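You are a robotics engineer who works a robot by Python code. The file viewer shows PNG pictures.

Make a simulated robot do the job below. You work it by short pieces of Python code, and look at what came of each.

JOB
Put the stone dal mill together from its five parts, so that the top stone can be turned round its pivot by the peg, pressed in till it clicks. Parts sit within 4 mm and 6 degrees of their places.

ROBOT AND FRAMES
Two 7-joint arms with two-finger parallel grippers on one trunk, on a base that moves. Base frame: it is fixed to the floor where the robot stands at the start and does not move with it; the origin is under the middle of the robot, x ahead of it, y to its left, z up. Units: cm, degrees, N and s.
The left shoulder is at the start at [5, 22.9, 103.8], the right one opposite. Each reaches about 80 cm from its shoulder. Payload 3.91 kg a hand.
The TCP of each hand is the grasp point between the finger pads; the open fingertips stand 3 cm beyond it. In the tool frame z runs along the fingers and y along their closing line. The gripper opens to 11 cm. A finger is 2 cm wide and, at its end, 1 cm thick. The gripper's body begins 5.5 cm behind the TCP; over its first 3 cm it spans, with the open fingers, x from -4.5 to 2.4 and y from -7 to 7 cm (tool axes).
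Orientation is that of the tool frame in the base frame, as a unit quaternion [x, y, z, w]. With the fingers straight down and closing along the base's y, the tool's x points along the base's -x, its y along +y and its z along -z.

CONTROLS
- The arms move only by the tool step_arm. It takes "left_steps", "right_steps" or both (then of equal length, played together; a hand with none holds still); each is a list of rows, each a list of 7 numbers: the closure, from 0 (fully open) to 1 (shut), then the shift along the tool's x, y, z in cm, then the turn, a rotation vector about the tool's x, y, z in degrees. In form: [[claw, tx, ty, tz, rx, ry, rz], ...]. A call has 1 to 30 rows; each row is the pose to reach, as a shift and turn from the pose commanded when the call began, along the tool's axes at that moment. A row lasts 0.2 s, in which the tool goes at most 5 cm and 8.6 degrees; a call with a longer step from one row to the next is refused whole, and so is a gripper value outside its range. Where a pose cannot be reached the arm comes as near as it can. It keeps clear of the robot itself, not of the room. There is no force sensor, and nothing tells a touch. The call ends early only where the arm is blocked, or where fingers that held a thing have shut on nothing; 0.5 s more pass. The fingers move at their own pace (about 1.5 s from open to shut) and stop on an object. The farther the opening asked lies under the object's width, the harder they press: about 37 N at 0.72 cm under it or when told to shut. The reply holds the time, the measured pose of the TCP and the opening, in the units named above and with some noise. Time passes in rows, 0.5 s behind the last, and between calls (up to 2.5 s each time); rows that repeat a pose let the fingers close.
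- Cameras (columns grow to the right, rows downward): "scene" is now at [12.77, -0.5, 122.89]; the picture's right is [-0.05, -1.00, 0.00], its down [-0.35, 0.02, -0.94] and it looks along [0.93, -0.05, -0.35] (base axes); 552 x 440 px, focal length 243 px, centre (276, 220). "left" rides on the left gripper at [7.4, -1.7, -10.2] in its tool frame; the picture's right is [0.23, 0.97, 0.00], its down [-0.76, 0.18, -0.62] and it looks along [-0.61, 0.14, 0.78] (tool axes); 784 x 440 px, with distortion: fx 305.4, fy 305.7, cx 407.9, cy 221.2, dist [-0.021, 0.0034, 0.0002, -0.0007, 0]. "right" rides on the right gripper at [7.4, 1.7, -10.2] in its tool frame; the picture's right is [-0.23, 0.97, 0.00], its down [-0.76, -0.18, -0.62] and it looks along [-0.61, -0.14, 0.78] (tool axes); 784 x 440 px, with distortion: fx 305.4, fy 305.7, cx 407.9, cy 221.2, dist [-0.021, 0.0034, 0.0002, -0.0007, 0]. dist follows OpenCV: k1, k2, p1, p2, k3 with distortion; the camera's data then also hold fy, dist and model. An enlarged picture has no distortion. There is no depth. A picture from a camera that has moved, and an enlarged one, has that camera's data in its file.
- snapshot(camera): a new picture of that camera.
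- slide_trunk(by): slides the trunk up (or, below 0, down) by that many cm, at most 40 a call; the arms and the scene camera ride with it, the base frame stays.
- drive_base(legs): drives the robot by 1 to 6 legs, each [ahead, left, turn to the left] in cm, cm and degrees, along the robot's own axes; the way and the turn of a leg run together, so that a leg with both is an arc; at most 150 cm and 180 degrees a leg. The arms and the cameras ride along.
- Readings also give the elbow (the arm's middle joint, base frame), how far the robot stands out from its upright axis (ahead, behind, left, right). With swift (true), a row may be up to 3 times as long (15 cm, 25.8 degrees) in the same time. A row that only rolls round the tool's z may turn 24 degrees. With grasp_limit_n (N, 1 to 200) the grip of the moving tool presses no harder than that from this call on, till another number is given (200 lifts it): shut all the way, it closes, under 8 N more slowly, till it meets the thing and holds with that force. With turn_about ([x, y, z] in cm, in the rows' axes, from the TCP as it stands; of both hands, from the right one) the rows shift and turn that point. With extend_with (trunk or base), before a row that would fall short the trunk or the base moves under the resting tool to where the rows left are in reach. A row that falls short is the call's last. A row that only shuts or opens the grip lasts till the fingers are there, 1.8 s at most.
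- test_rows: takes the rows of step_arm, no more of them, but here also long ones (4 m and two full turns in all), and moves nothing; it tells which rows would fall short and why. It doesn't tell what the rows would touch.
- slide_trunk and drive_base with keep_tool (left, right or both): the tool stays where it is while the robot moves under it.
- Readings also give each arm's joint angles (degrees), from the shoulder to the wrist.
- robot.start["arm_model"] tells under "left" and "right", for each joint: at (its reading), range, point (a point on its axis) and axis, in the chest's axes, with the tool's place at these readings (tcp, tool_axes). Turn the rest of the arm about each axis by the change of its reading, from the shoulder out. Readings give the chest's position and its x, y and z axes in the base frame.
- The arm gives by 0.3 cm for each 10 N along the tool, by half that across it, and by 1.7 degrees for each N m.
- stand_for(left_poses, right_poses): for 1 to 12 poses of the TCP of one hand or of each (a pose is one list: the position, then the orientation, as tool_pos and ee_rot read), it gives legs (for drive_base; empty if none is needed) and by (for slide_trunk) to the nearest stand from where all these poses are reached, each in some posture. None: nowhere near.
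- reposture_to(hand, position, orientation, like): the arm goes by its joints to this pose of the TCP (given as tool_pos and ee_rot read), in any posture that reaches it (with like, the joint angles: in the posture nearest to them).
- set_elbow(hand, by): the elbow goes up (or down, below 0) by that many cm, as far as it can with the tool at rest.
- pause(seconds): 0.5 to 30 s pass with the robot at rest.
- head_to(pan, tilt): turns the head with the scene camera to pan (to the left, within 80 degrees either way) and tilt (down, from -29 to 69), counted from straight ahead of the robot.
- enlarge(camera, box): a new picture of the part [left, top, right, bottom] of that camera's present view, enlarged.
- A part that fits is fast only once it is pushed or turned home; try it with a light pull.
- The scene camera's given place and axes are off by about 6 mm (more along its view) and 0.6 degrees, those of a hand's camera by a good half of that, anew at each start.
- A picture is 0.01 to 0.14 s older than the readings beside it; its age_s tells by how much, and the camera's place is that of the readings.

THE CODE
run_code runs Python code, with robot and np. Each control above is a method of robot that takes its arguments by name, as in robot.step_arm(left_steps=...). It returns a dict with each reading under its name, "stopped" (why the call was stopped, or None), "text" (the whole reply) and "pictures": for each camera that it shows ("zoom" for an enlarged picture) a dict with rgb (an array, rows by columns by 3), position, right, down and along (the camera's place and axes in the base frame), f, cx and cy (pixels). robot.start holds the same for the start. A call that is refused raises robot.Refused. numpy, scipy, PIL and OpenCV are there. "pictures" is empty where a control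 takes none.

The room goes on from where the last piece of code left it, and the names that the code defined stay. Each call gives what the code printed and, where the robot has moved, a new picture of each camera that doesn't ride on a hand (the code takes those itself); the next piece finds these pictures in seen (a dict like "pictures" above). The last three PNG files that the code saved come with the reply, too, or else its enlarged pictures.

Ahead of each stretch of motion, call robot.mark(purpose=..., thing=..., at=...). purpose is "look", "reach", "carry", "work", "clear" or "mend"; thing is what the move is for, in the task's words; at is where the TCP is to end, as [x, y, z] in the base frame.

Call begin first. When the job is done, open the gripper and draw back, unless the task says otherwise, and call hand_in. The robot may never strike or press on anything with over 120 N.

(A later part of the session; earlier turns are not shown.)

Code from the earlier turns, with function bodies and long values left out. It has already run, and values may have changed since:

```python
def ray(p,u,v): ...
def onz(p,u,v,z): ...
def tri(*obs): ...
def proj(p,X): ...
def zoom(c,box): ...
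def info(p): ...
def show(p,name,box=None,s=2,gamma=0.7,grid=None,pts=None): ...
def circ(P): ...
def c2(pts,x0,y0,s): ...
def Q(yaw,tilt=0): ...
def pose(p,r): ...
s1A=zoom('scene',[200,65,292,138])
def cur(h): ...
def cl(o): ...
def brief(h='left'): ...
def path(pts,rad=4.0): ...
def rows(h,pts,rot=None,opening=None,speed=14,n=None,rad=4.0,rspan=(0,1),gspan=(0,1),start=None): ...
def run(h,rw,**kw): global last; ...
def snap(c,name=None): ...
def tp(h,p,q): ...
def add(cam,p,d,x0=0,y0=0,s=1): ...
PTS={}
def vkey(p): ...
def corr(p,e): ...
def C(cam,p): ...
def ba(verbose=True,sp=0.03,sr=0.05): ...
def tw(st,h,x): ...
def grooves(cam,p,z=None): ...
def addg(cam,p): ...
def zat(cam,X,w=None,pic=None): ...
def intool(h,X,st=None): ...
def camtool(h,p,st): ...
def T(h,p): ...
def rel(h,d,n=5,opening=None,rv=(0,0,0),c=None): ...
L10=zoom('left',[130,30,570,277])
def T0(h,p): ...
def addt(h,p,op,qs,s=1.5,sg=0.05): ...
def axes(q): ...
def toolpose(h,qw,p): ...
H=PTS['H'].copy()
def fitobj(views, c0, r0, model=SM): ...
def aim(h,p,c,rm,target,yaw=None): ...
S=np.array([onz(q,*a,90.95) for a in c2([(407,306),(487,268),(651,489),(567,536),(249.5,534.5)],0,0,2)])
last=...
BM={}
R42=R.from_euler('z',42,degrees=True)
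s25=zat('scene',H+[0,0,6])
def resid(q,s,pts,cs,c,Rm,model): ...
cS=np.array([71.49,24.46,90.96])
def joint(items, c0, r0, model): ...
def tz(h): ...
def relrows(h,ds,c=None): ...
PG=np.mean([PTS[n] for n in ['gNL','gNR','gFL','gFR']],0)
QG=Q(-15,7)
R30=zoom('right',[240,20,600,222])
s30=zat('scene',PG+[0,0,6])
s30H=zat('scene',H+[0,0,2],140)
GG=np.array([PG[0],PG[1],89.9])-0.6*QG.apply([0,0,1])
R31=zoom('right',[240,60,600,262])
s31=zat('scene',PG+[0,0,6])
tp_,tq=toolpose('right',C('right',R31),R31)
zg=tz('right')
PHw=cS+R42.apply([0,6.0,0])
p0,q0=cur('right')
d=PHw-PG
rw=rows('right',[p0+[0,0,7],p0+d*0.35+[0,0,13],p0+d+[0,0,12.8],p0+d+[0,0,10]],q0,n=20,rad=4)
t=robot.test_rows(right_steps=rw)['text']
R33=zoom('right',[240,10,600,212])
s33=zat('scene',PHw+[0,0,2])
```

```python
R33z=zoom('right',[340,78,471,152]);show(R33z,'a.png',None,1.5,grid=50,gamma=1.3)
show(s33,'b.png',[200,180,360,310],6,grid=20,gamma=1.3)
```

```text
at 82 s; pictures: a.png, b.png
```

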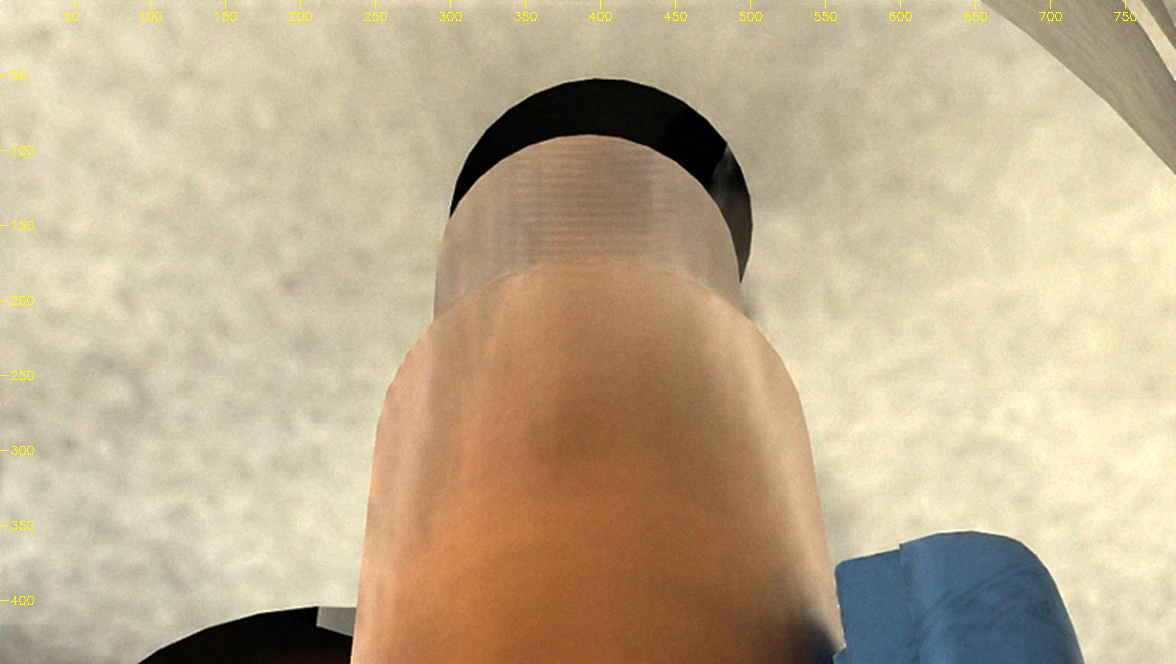

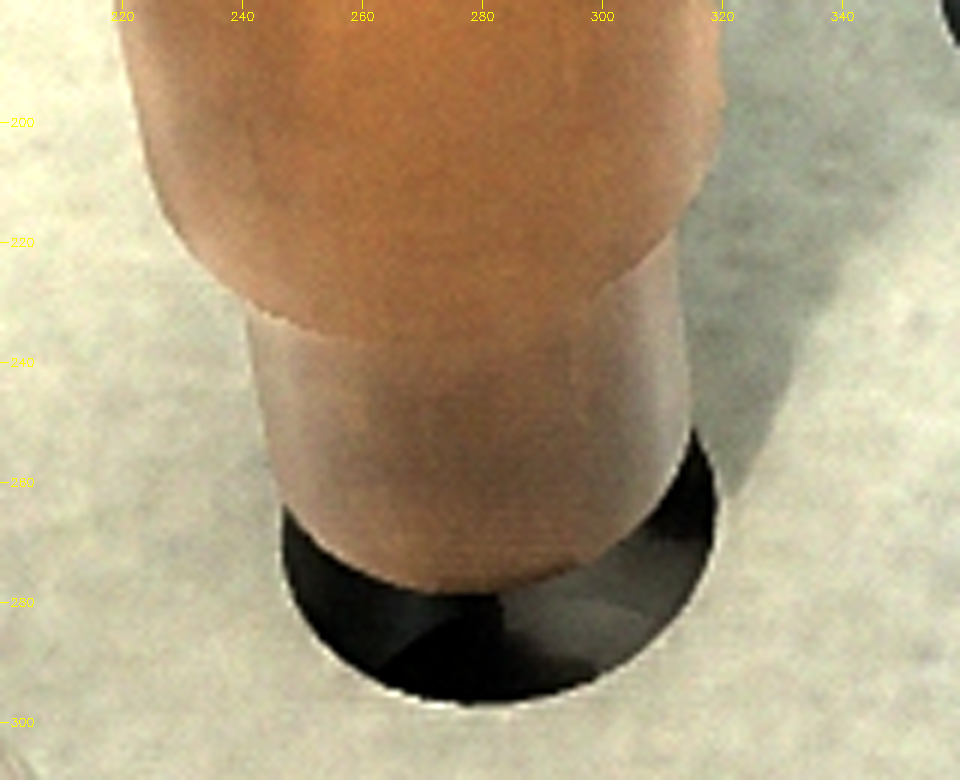

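```python
qr=C('right',R33z);qs=C('scene',s33)
hr=circ([onz(qr,*a,90.96) for a in c2([(450,214),(478,139),(540,92),(605,78),(680,100),(728,144),(752,222),(742,280)],0,0,1.5)])
hs=circ([onz(qs,*a,90.96) for a in c2([(285,507),(287,585),(360,673),(480,705),(600,675),(690,592),(718,505),(693,428)],200,180,6)]);print(hr,hs)
for z in (91.7,91.9,92.1,92.3):
    a=circ([onz(qr,*a,z) for a in c2([(450,218),(490,169),(540,142),(590,134),(650,149),(710,195),(740,278)],0,0,1.5)])
    b=circ([onz(qs,*a,z) for a in c2([(286,507),(360,567),(470,592),(570,572),(650,517),(692,430)],200,180,6)])
    print(z,a[0]-hr[0],a[1],b[0]-hs[0],b[1])
```

```text
(array([67.44, 29.03]), np.float64(1.05), np.float64(0.003)) (array([67.43, 28.91]), np.float64(1.05), np.float64(0.006))
91.7 [-0.01 -0.12] 1.03 [0.1  0.03] 1.02
91.9 [-0.1  -0.07] 1.02 [-0.04 -0.01] 1.01
92.1 [-0.18 -0.03] 1.01 [-0.18 -0.04] 1.01
92.3 [-0.27  0.01] 0.99 [-0.32 -0.07] 1.0
at 82 s; pictures: none, as the robot has not moved
```

```python
z0=tz('right');print(z0,zg)
sh=np.array([0.18,0.03,0])
run('right',relrows('right',[sh*0.8+[0,0,-0.2],sh+[0,0,-0.55],sh+[0,0,-0.85],sh+[0,0,-1.15],sh+[0,0,-1.45],sh+[0,0,-1.75]]));tot=-1.75
lag=tz('right')-z0-[0,0,tot];print('lag',lag)
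def look2():
    global Rz,sz
    Rz=zoom('right',[240,10,600,212]);sz=zat('scene',PHw+[0,0,2])
    show(Rz,'a.png',None,1.5,grid=50);show(sz,'b.png',None,2,grid=20,pts=proj(C('scene',sz),list(S)))
look2()
```

```text
[ 67.21  28.95 100.36] [95.97  5.8  90.38]
t 83.1 right [67.36 28.95 98.68] yaw -15.0 z-lean deg [ 6.67 -1.91] open 2.61 J [115.5, -0.9, -101.8, 100.1, -73.0, 76.8, -72.4] chest [32.17, 23.15, 111.64] stop None
lag [0.16 0.   0.11]
at 83 s; pictures: scene, a.png, b.png
```

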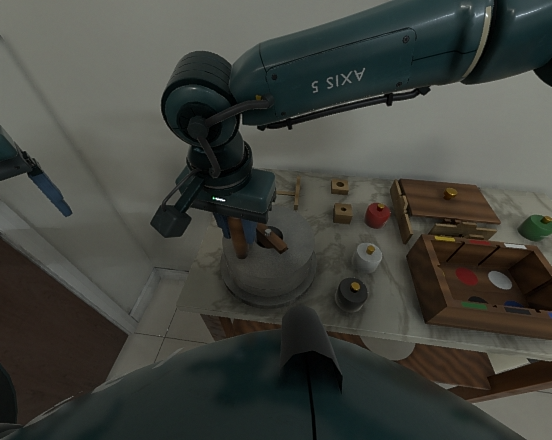

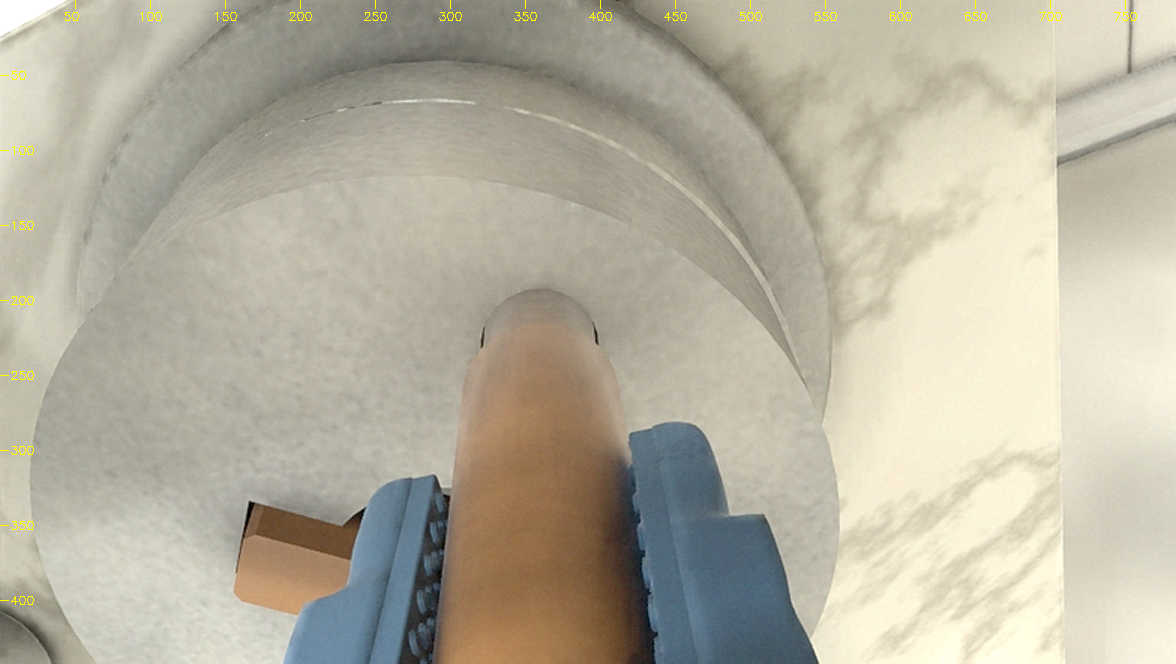

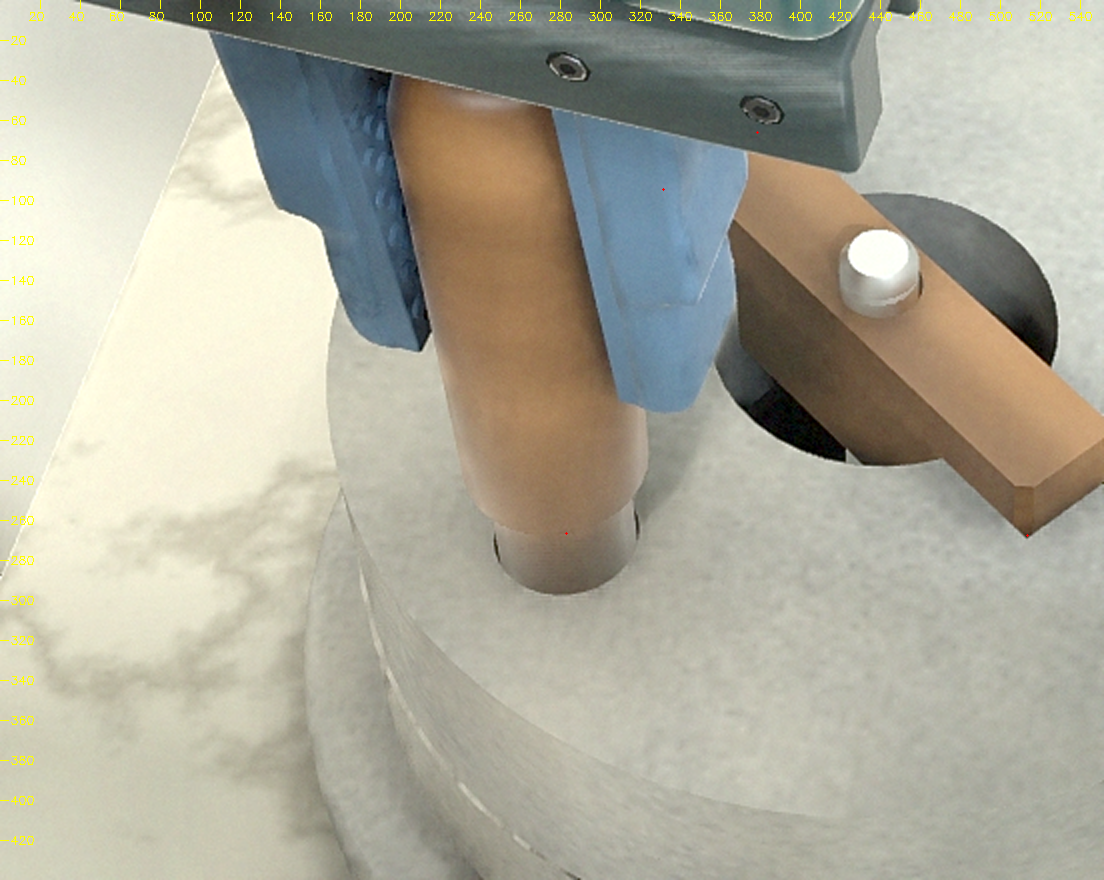

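```python
robot.mark(purpose='work',thing='peg',at=[67.36,28.95,96.9])
run('right',rel('right',[0,0,-2.7],n=7));tot-=2.7
zz=tz('right');print(zz,'lag',zz-z0-[0,0,tot]);look2()
```

```text
t 84.6 right [67.42 28.98 97.14] yaw -15.1 z-lean deg [ 6.91 -1.84] open 2.6 J [114.0, -1.4, -103.2, 100.4, -74.9, 75.5, -71.4] chest [32.13, 23.14, 111.78] stop None
[67.33 29.   97.18] lag [0.12 0.05 1.27]
at 85 s; pictures: scene, a.png, b.png
```

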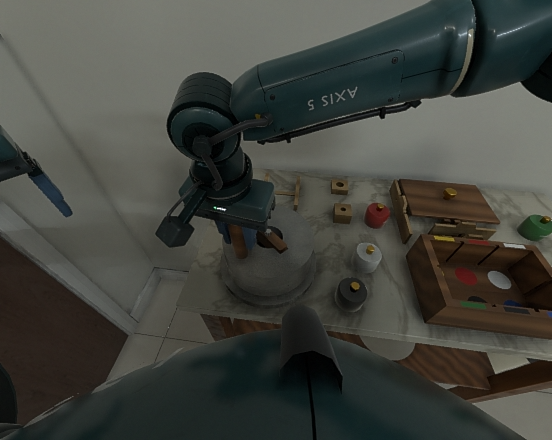

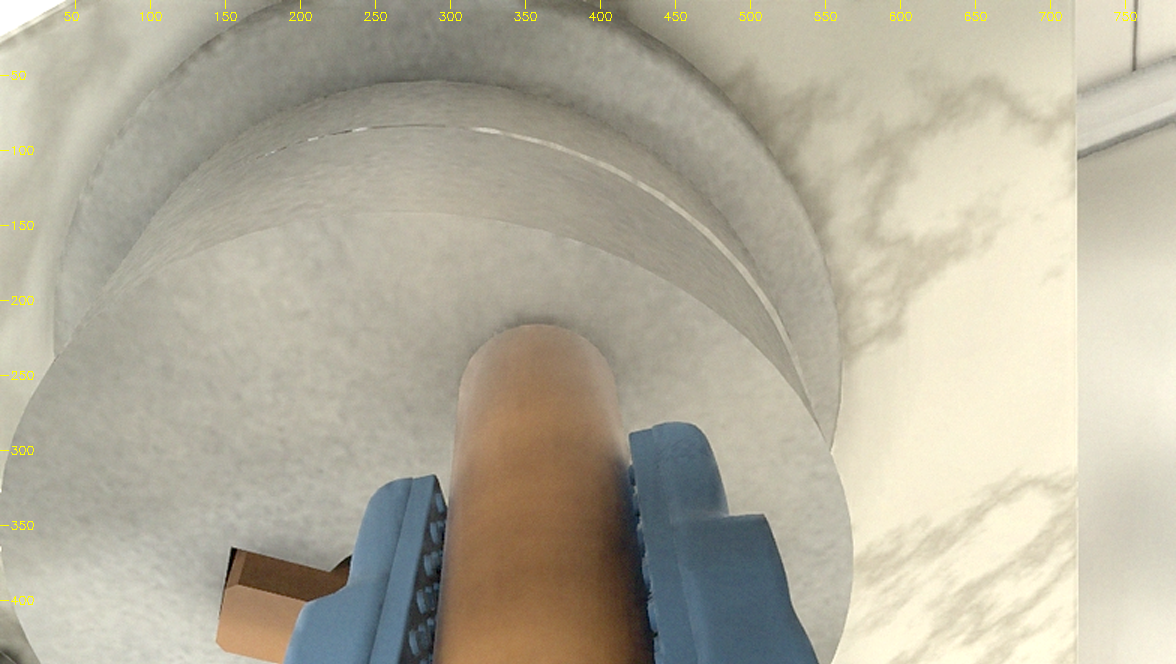

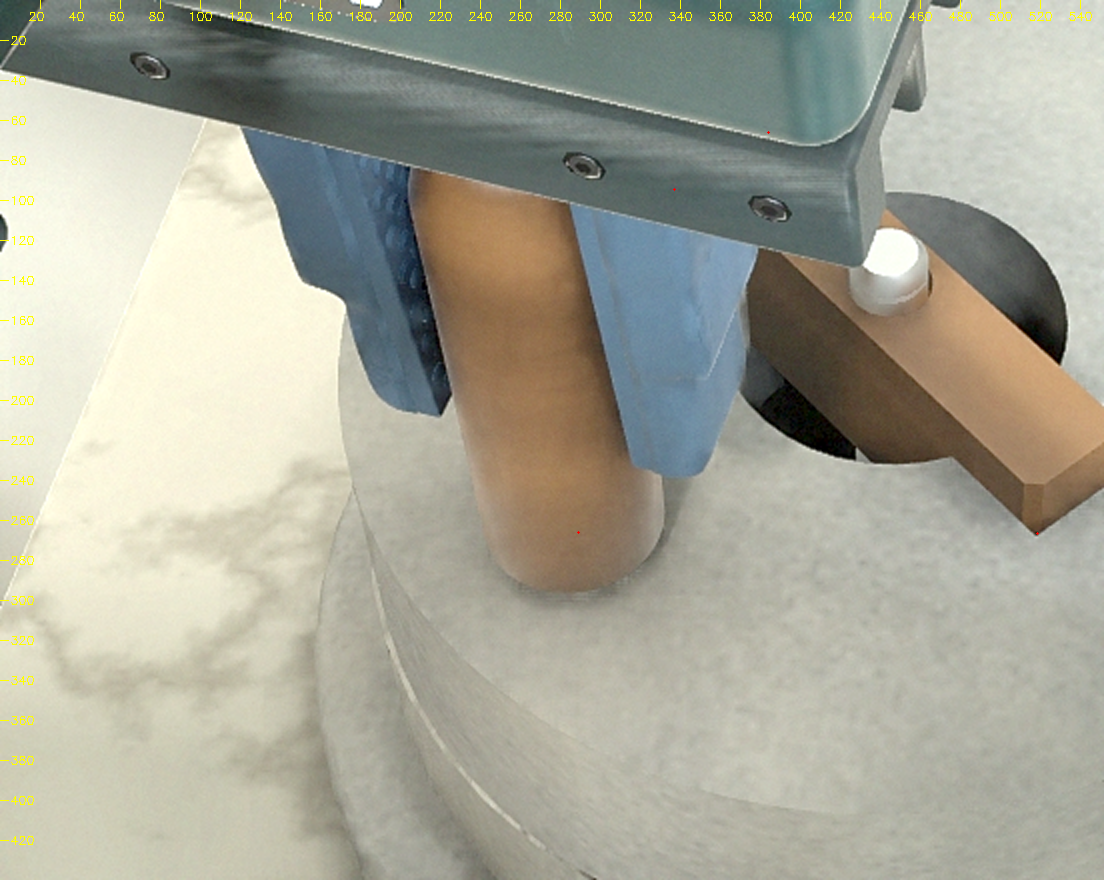

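```python
q=C('scene',s25)
print('rim',circ([onz(q,*a,90.96) for a in c2([(170,748),(316,737),(250,682),(236,802)],0,0,2)]))
for dz in (1.8,2.0,2.2,2.4,2.6,2.8):
    print(dz,[round(float(np.linalg.norm(onz(q,*a,90.96-dz)[:2]-[67.43,28.9])),2) for a in c2([(203,792),(225,774),(252,768),(290,779)],0,0,2)],
      [round(float(np.linalg.norm(onz(C('left',L10),*a,88.03-dz)[:2]-PTS['PH'][:2])),2) for a in c2([(724,317),(742,335),(768,339),(790,334),(806,319)],0,0,1.5)])
def ring(c,r,n=40): return [np.array(c)+[r*np.cos(t),r*np.sin(t),0] for t in np.linspace(0,2*np.pi,n,endpoint=False)]
show(s1A,'a.png',[450,190,540,300],9,grid=20,gamma=0.9,pts=proj(C('scene',s1A),[[PG[0],PG[1]+s*r,z] for s in (-1,1) for r in (1.0,1.35) for z in (83.8,84.0,84.2,84.4,84.6,84.8)]))
show(sz,'b.png',[200,180,380,320],6,grid=20,gamma=1.3,pts=proj(C('scene',sz),ring([67.43,28.9,90.96],1.05)))
Lw=snap('left','c.png')
```

```text
rim (array([67.42, 28.89]), np.float64(1.05), np.float64(0.003))
1.8 [0.84, 0.79, 0.75, 0.75] [0.96, 0.92, 0.88, 0.96, 1.03]
2.0 [0.92, 0.92, 0.88, 0.84] [1.0, 1.0, 0.98, 1.05, 1.08]
2.2 [1.02, 1.05, 1.02, 0.93] [1.05, 1.09, 1.08, 1.14, 1.14]
2.4 [1.12, 1.18, 1.16, 1.04] [1.1, 1.18, 1.18, 1.23, 1.21]
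2.6 [1.24, 1.31, 1.3, 1.16] [1.16, 1.27, 1.28, 1.32, 1.27]
2.8 [1.35, 1.45, 1.43, 1.27] [1.22, 1.36, 1.38, 1.41, 1.34]
at 85 s; pictures: a.png, b.png, c.png
```

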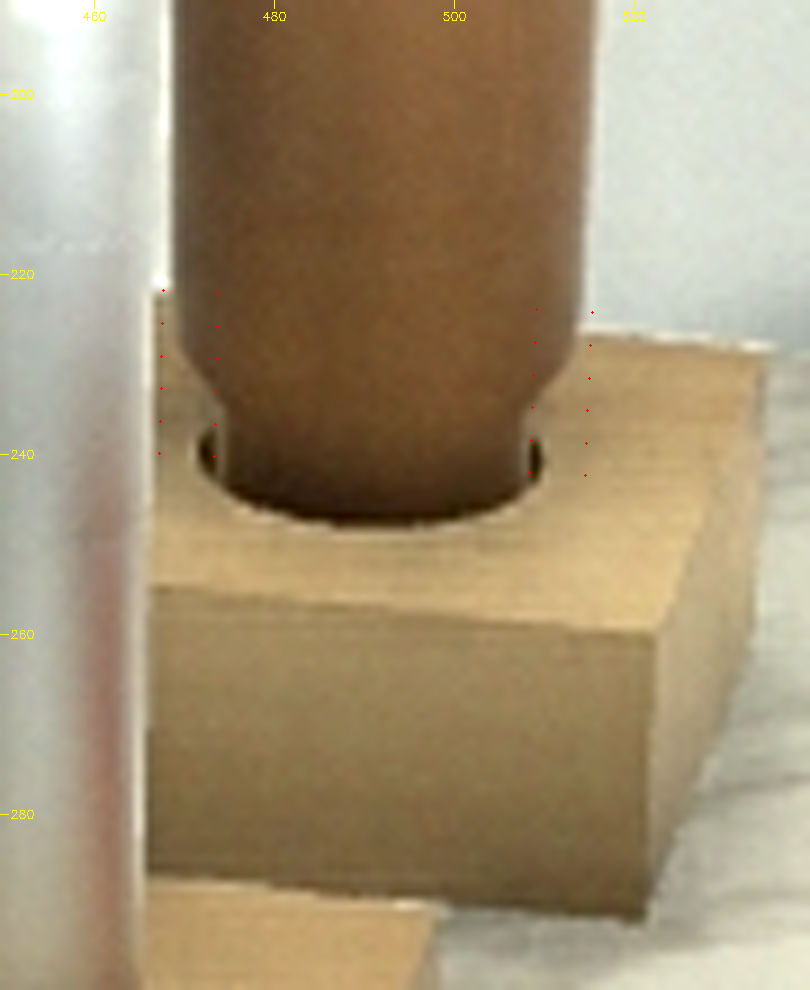

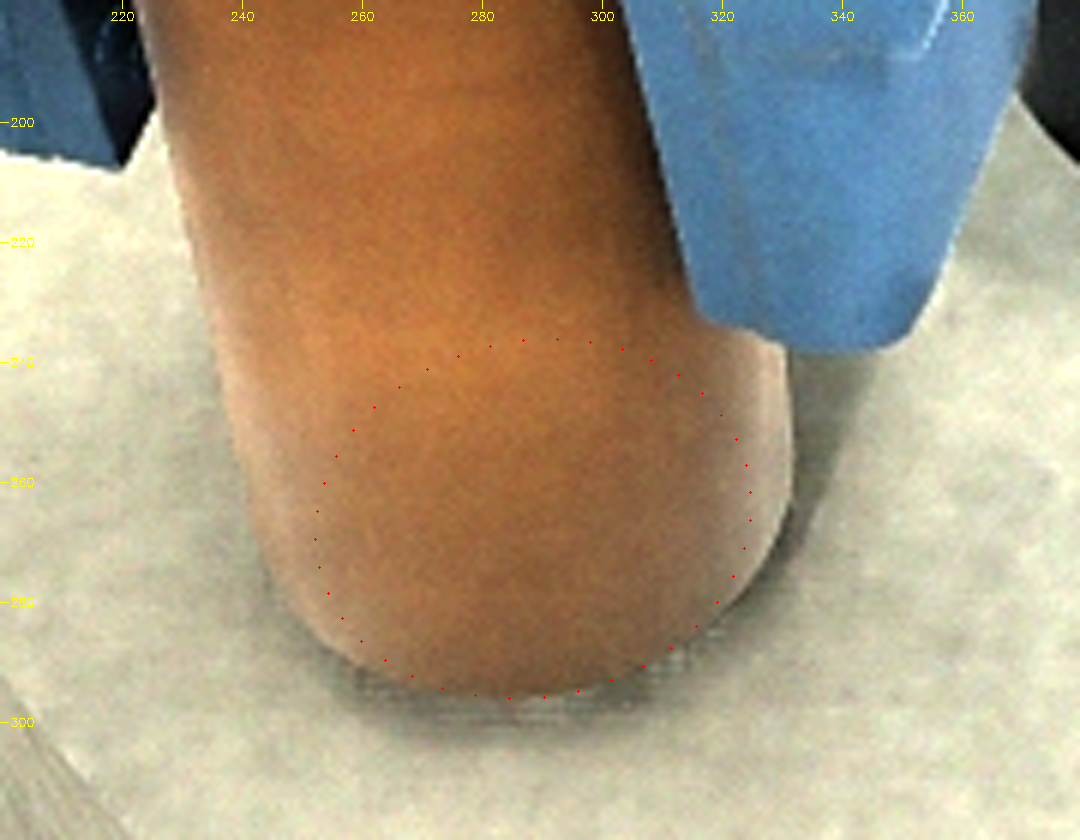

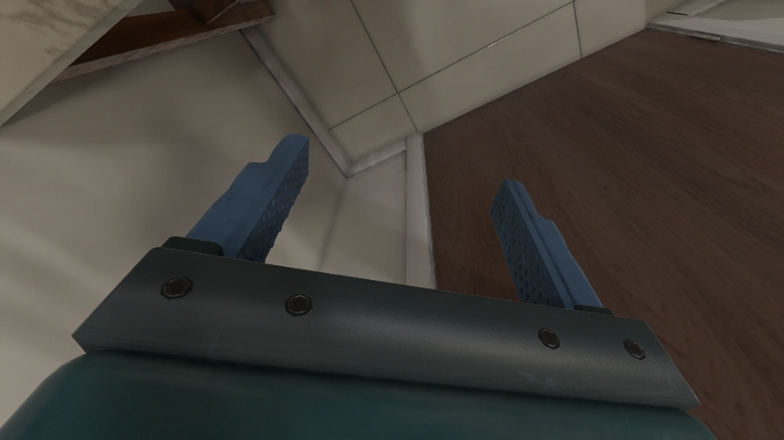

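```python
Rp0=zoom('right',[240,60,600,262]);sp0=zoom('scene',[205,195,325,291])
run('right',rel('right',[0,0,1.6],n=5));tot+=1.6
zz=tz('right');print(zz,'lag',zz-z0-[0,0,tot])
Rp1=zoom('right',[240,60,600,262]);sp1=zoom('scene',[205,195,325,291])
show({'rgb':np.vstack([Rp0['rgb'],Rp1['rgb']])},'a.png',None,1.3,grid=50);show({'rgb':np.hstack([sp0['rgb'],sp1['rgb']])},'b.png',None,1.4,grid=50)
```

```text
t 85.8 right [67.47 28.95 97.15] yaw -15.0 z-lean deg [ 6.6  -1.56] open 2.6 J [114.0, -1.1, -102.9, 100.7, -74.7, 75.5, -71.5] chest [32.25, 23.2, 111.63] stop None
[67.41 28.94 97.16] lag [ 0.21 -0.01 -0.35]
at 86 s; pictures: scene, a.png, b.png
```

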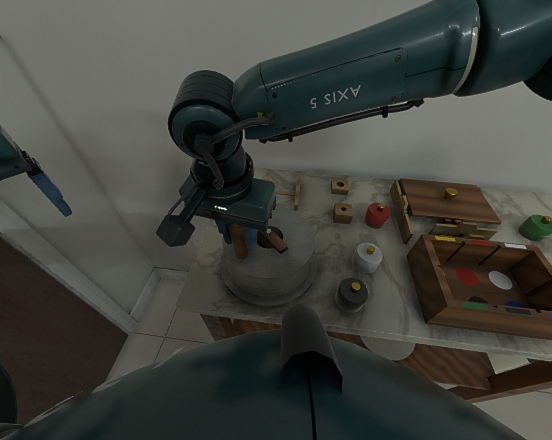

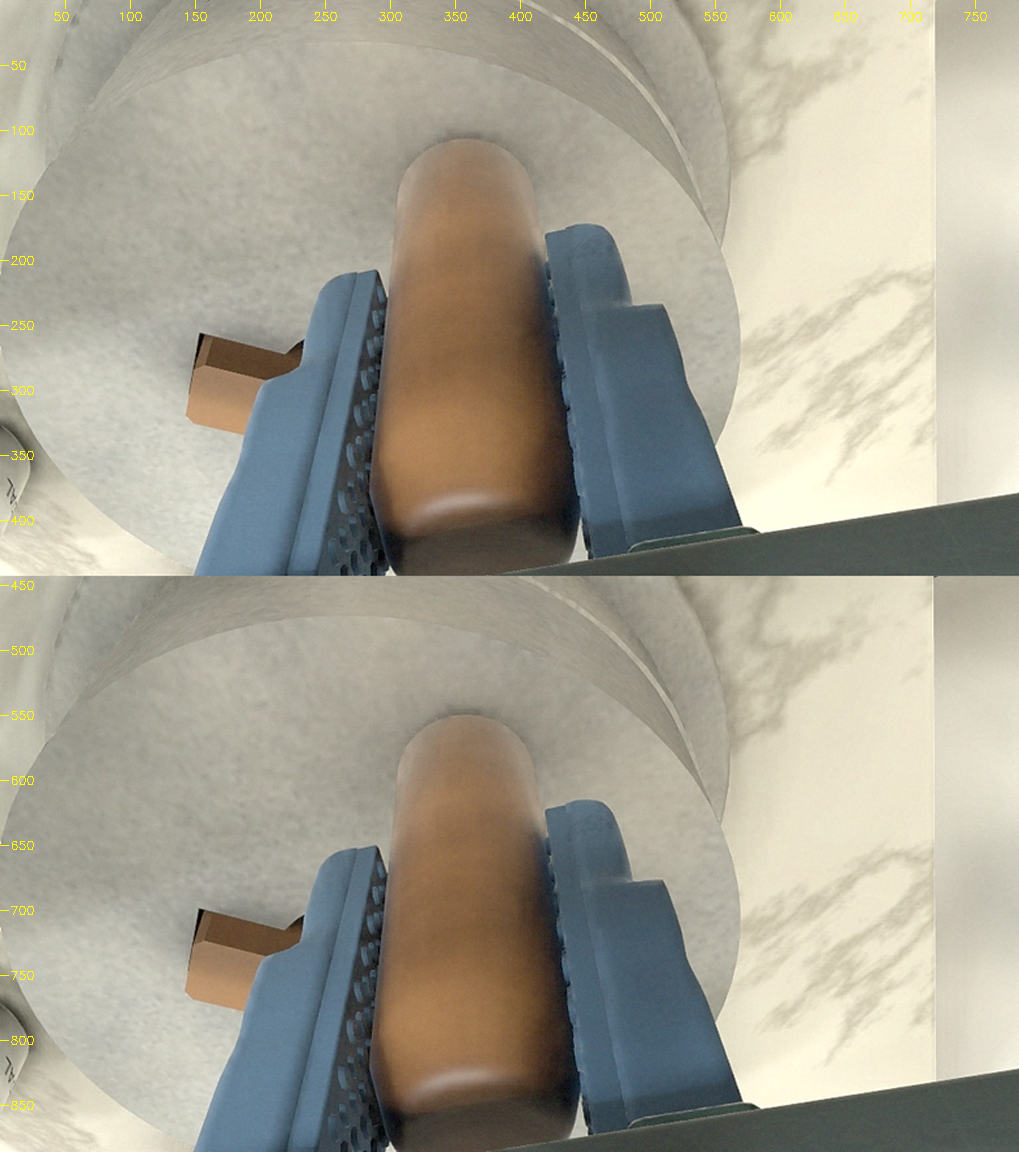

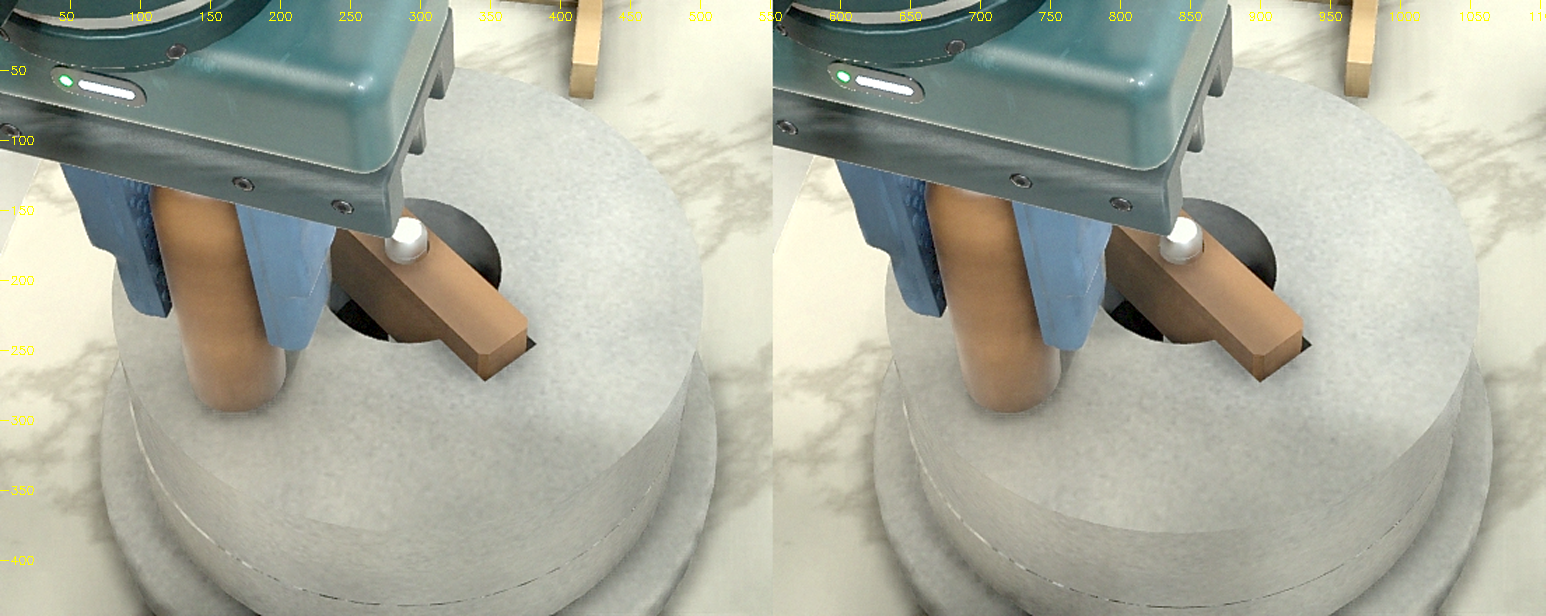

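```python
run('right',rel('right',[0,0,0.3],n=2));tot+=0.3
zz=tz('right');print(zz,'lag',zz-z0-[0,0,tot])
Rp2=zoom('right',[240,60,600,262]);sp2=zoom('scene',[205,195,325,291])
show({'rgb':np.vstack([Rp0['rgb'],Rp2['rgb']])},'a.png',None,1.3,grid=50);show({'rgb':np.hstack([sp0['rgb'],sp2['rgb']])},'b.png',None,1.4,grid=50)
```

```text
t 86.5 right [67.44 28.99 97.46] yaw -14.9 z-lean deg [ 6.56 -1.89] open 2.6 J [114.1, -1.2, -102.7, 100.3, -74.3, 76.0, -71.9] chest [32.27, 23.18, 111.66] stop None
[67.42 28.96 97.42] lag [ 0.21  0.   -0.39]
at 87 s; pictures: scene, a.png, b.png
```

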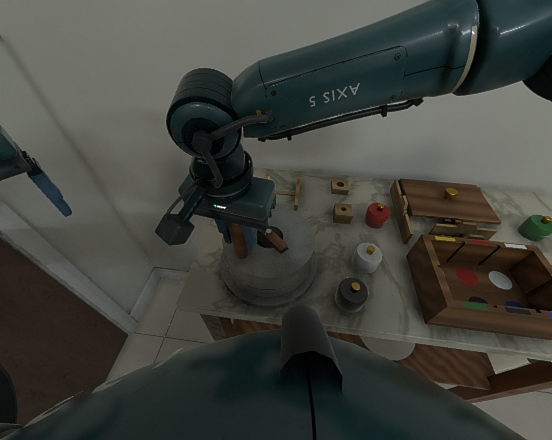

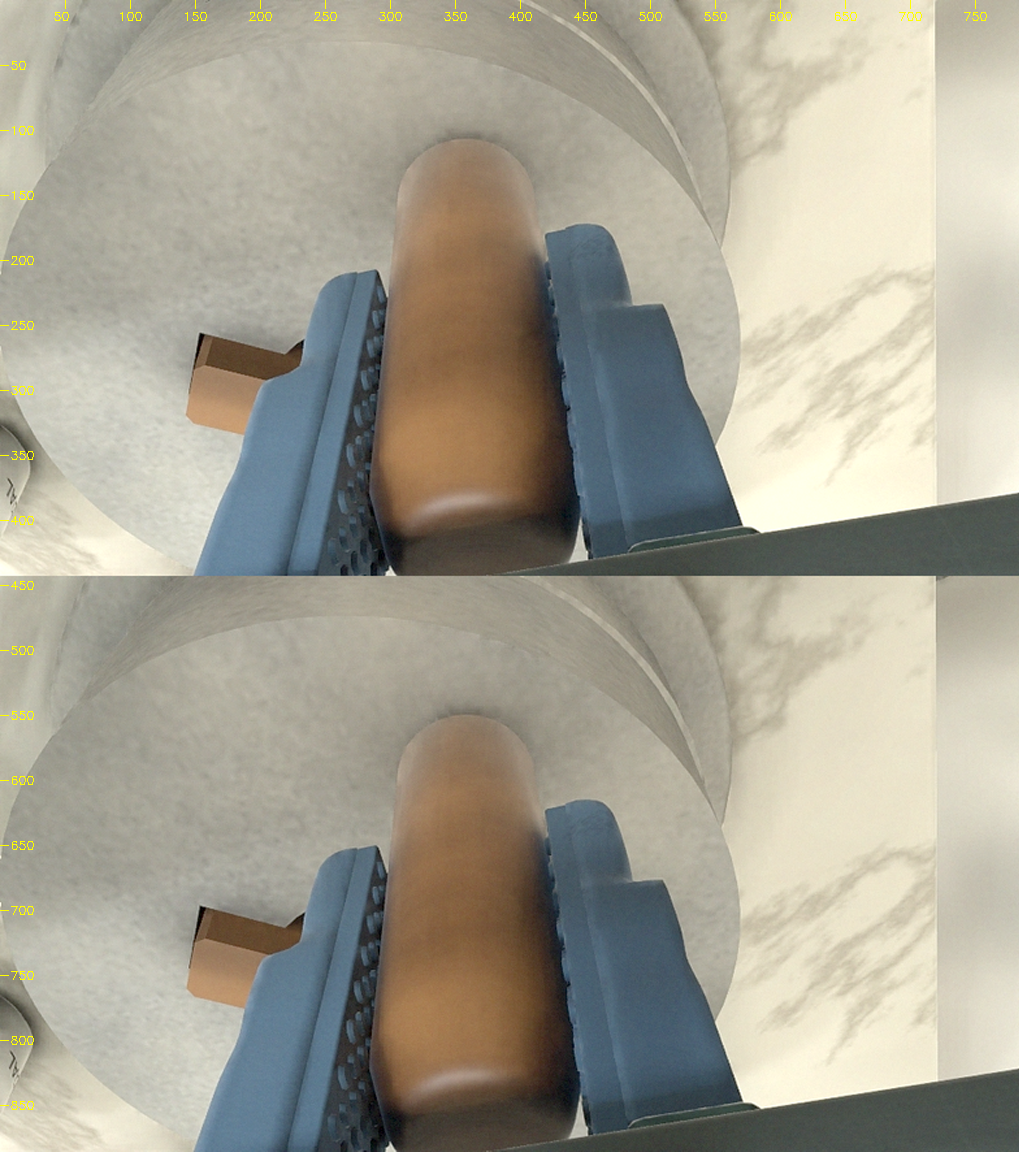

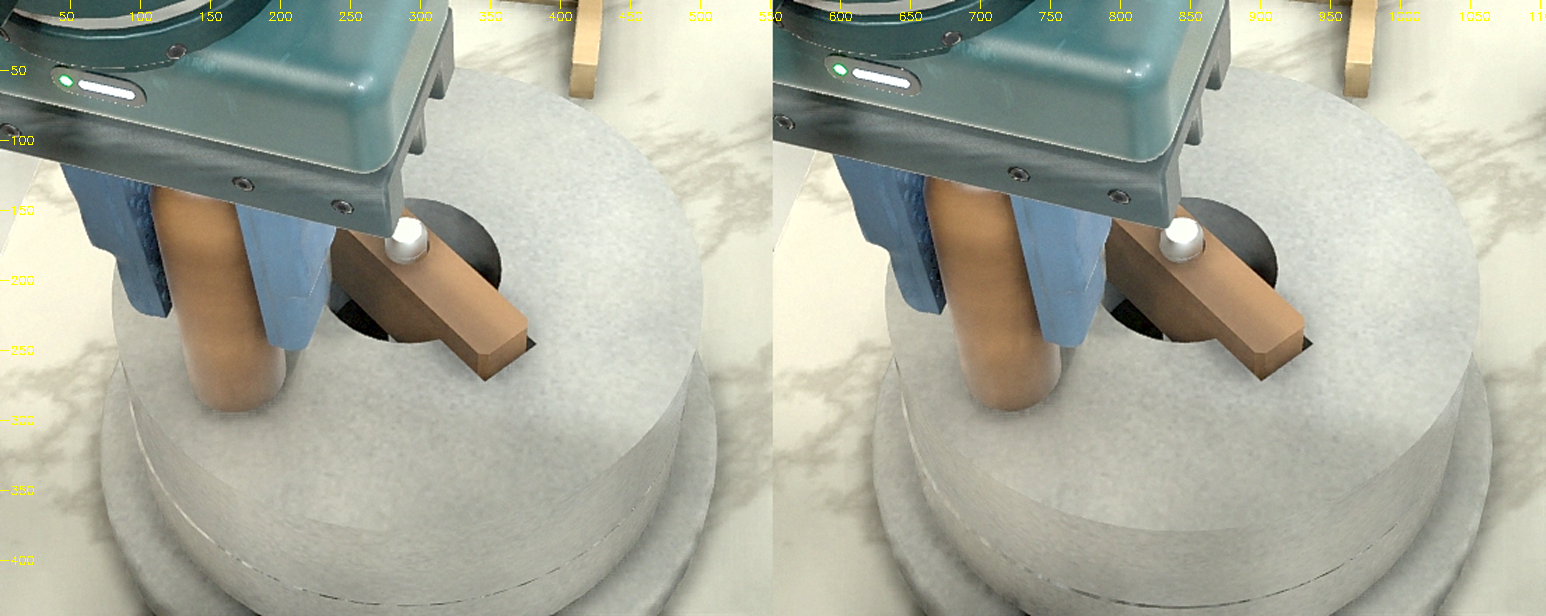

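```python
run('right',rel('right',[0,0,-0.68],n=3))
robot.mark(purpose='clear',thing='peg',at=[66,8,110])
run('right',[[cl(5.0),0,0,0,0,0,0]])
p0,q0=cur('right')
rw=rows('right',[p0+[0,0,12],[66,8,110]],q0,opening=11,n=13,rad=4,gspan=(0.15,0.9))
t=robot.test_rows(right_steps=rw)['text'];print(t)
if 'every row' in t: run('right',rw)
sF1=zat('scene',H+[0,0,4],140);show(sF1,'a.png',None,2,grid=20,pts=proj(C('scene',sF1),list(S)+[H+[0,0,5.8],PHw+[0,0,8.8]]+ring([H[0],H[1],90.96],8.5,60)))
RF=snap('right');RFz=zat('right',H+[0,0,6],300);show(RFz,'b.png',None,1.5,grid=50)
sF2=zoom('scene',[300,150,552,350]);show(sF2,'c.png',None,1.5)
```

```text
t 87.4 right [67.27 28.98 97.28] yaw -14.9 z-lean deg [ 6.57 -1.78] open 2.6 J [113.9, -1.3, -102.8, 100.2, -74.6, 75.8, -71.8] chest [32.13, 23.0, 111.71] stop None
t 88.2 right [67.37 28.8  97.07] yaw -15.0 z-lean deg [ 6.65 -2.03] open 5.03 J [113.9, -1.3, -103.0, 100.4, -74.8, 75.7, -71.5] chest [32.15, 23.02, 111.69] stop None
every row is in reach
t 91.2 right [ 66.06   8.15 110.17] yaw -14.9 z-lean deg [ 6.78 -1.92] open 10.95 J [124.8, 39.9, -93.0, 119.6, -64.4, 93.8, -89.6] chest [32.23, 23.0, 111.8] stop None
at 91 s; pictures: scene, a.png, b.png, c.png
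```

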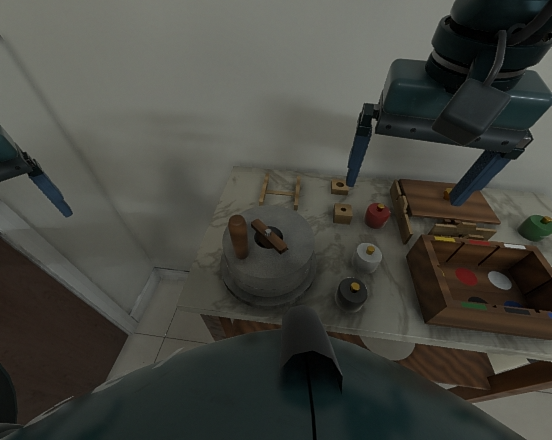

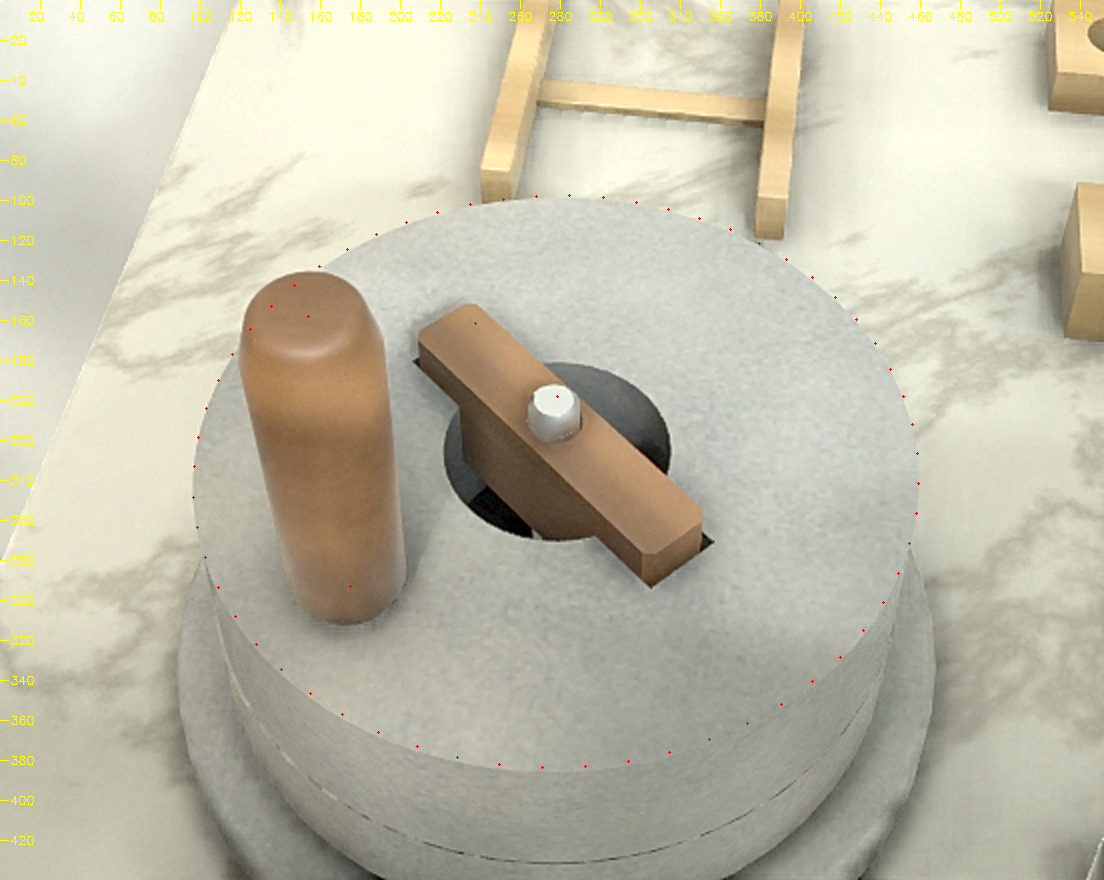

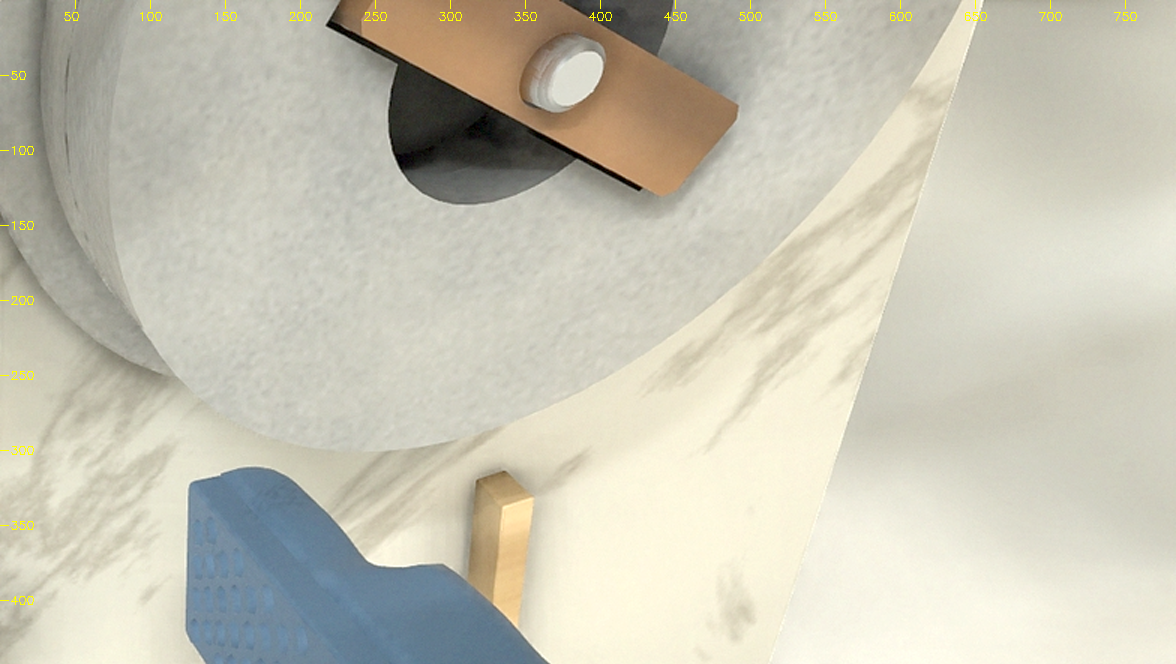

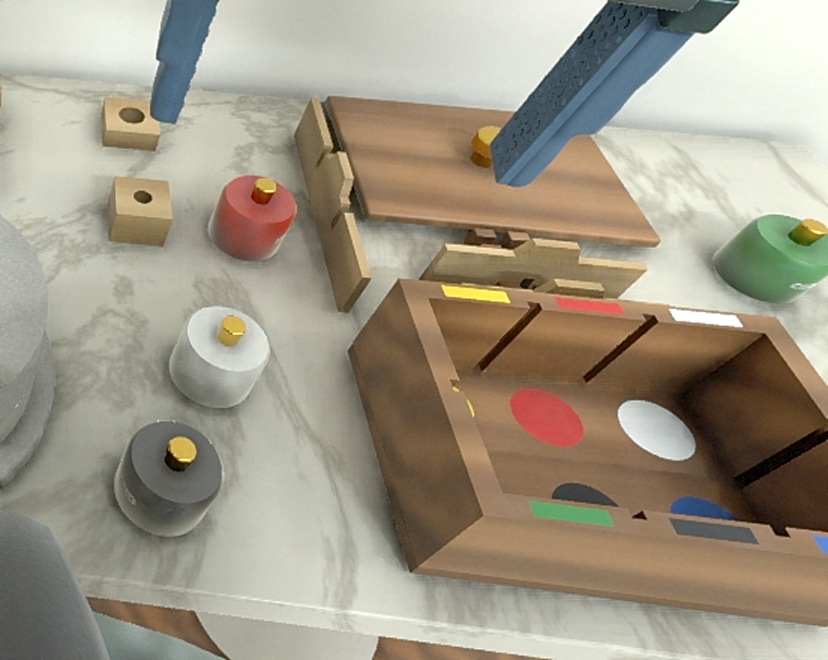

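```python
q=C('scene',sF1)
print('bed hole',H)
print('stone',circ([onz(q,*a,90.96) for a in c2([(193,485),(556,197),(918,485),(550,772),(760,243),(350,254)],0,0,2)]))
print('pin top',tri((q,*c2([(553,400)],0,0,2)[0]),(C('right',RFz),*c2([(577,78)],0,0,1.5)[0])))
fitobj([(q,2,dict(B1=(641,553),B2=(654,554),B3=(702,520),B4=(702,510),A1=(419,340),A2=(419,331),A3=(466,304),A4=(477,304)),[]),(C('right',RFz),1.5,dict(A1=(738,104),A2=(737,119),A3=(675,192),A4=(661,196)),[])],H+[0,0,5],R42,BM)
print('peg top',onz(q,*c2([(305,314)],0,0,2)[0],99.76),S[4])
```

```text
bed hole [71.56 24.45 86.95]
stone (array([71.47, 24.4 ]), np.float64(8.5), np.float64(0.059))
pin top (array([71.51, 24.52, 92.62]), [0.03, 0.03])
centre [71.51 24.5  91.88] yaw 41.2 up lean [-0.03  1.45] rms 0.013 max 0.03
peg top [67.52 28.99 99.76] [67.44 28.9  90.95]
at 91 s; pictures: none, as the robot has not moved
```

Request:
hand_in()

```text
Handed in.
```

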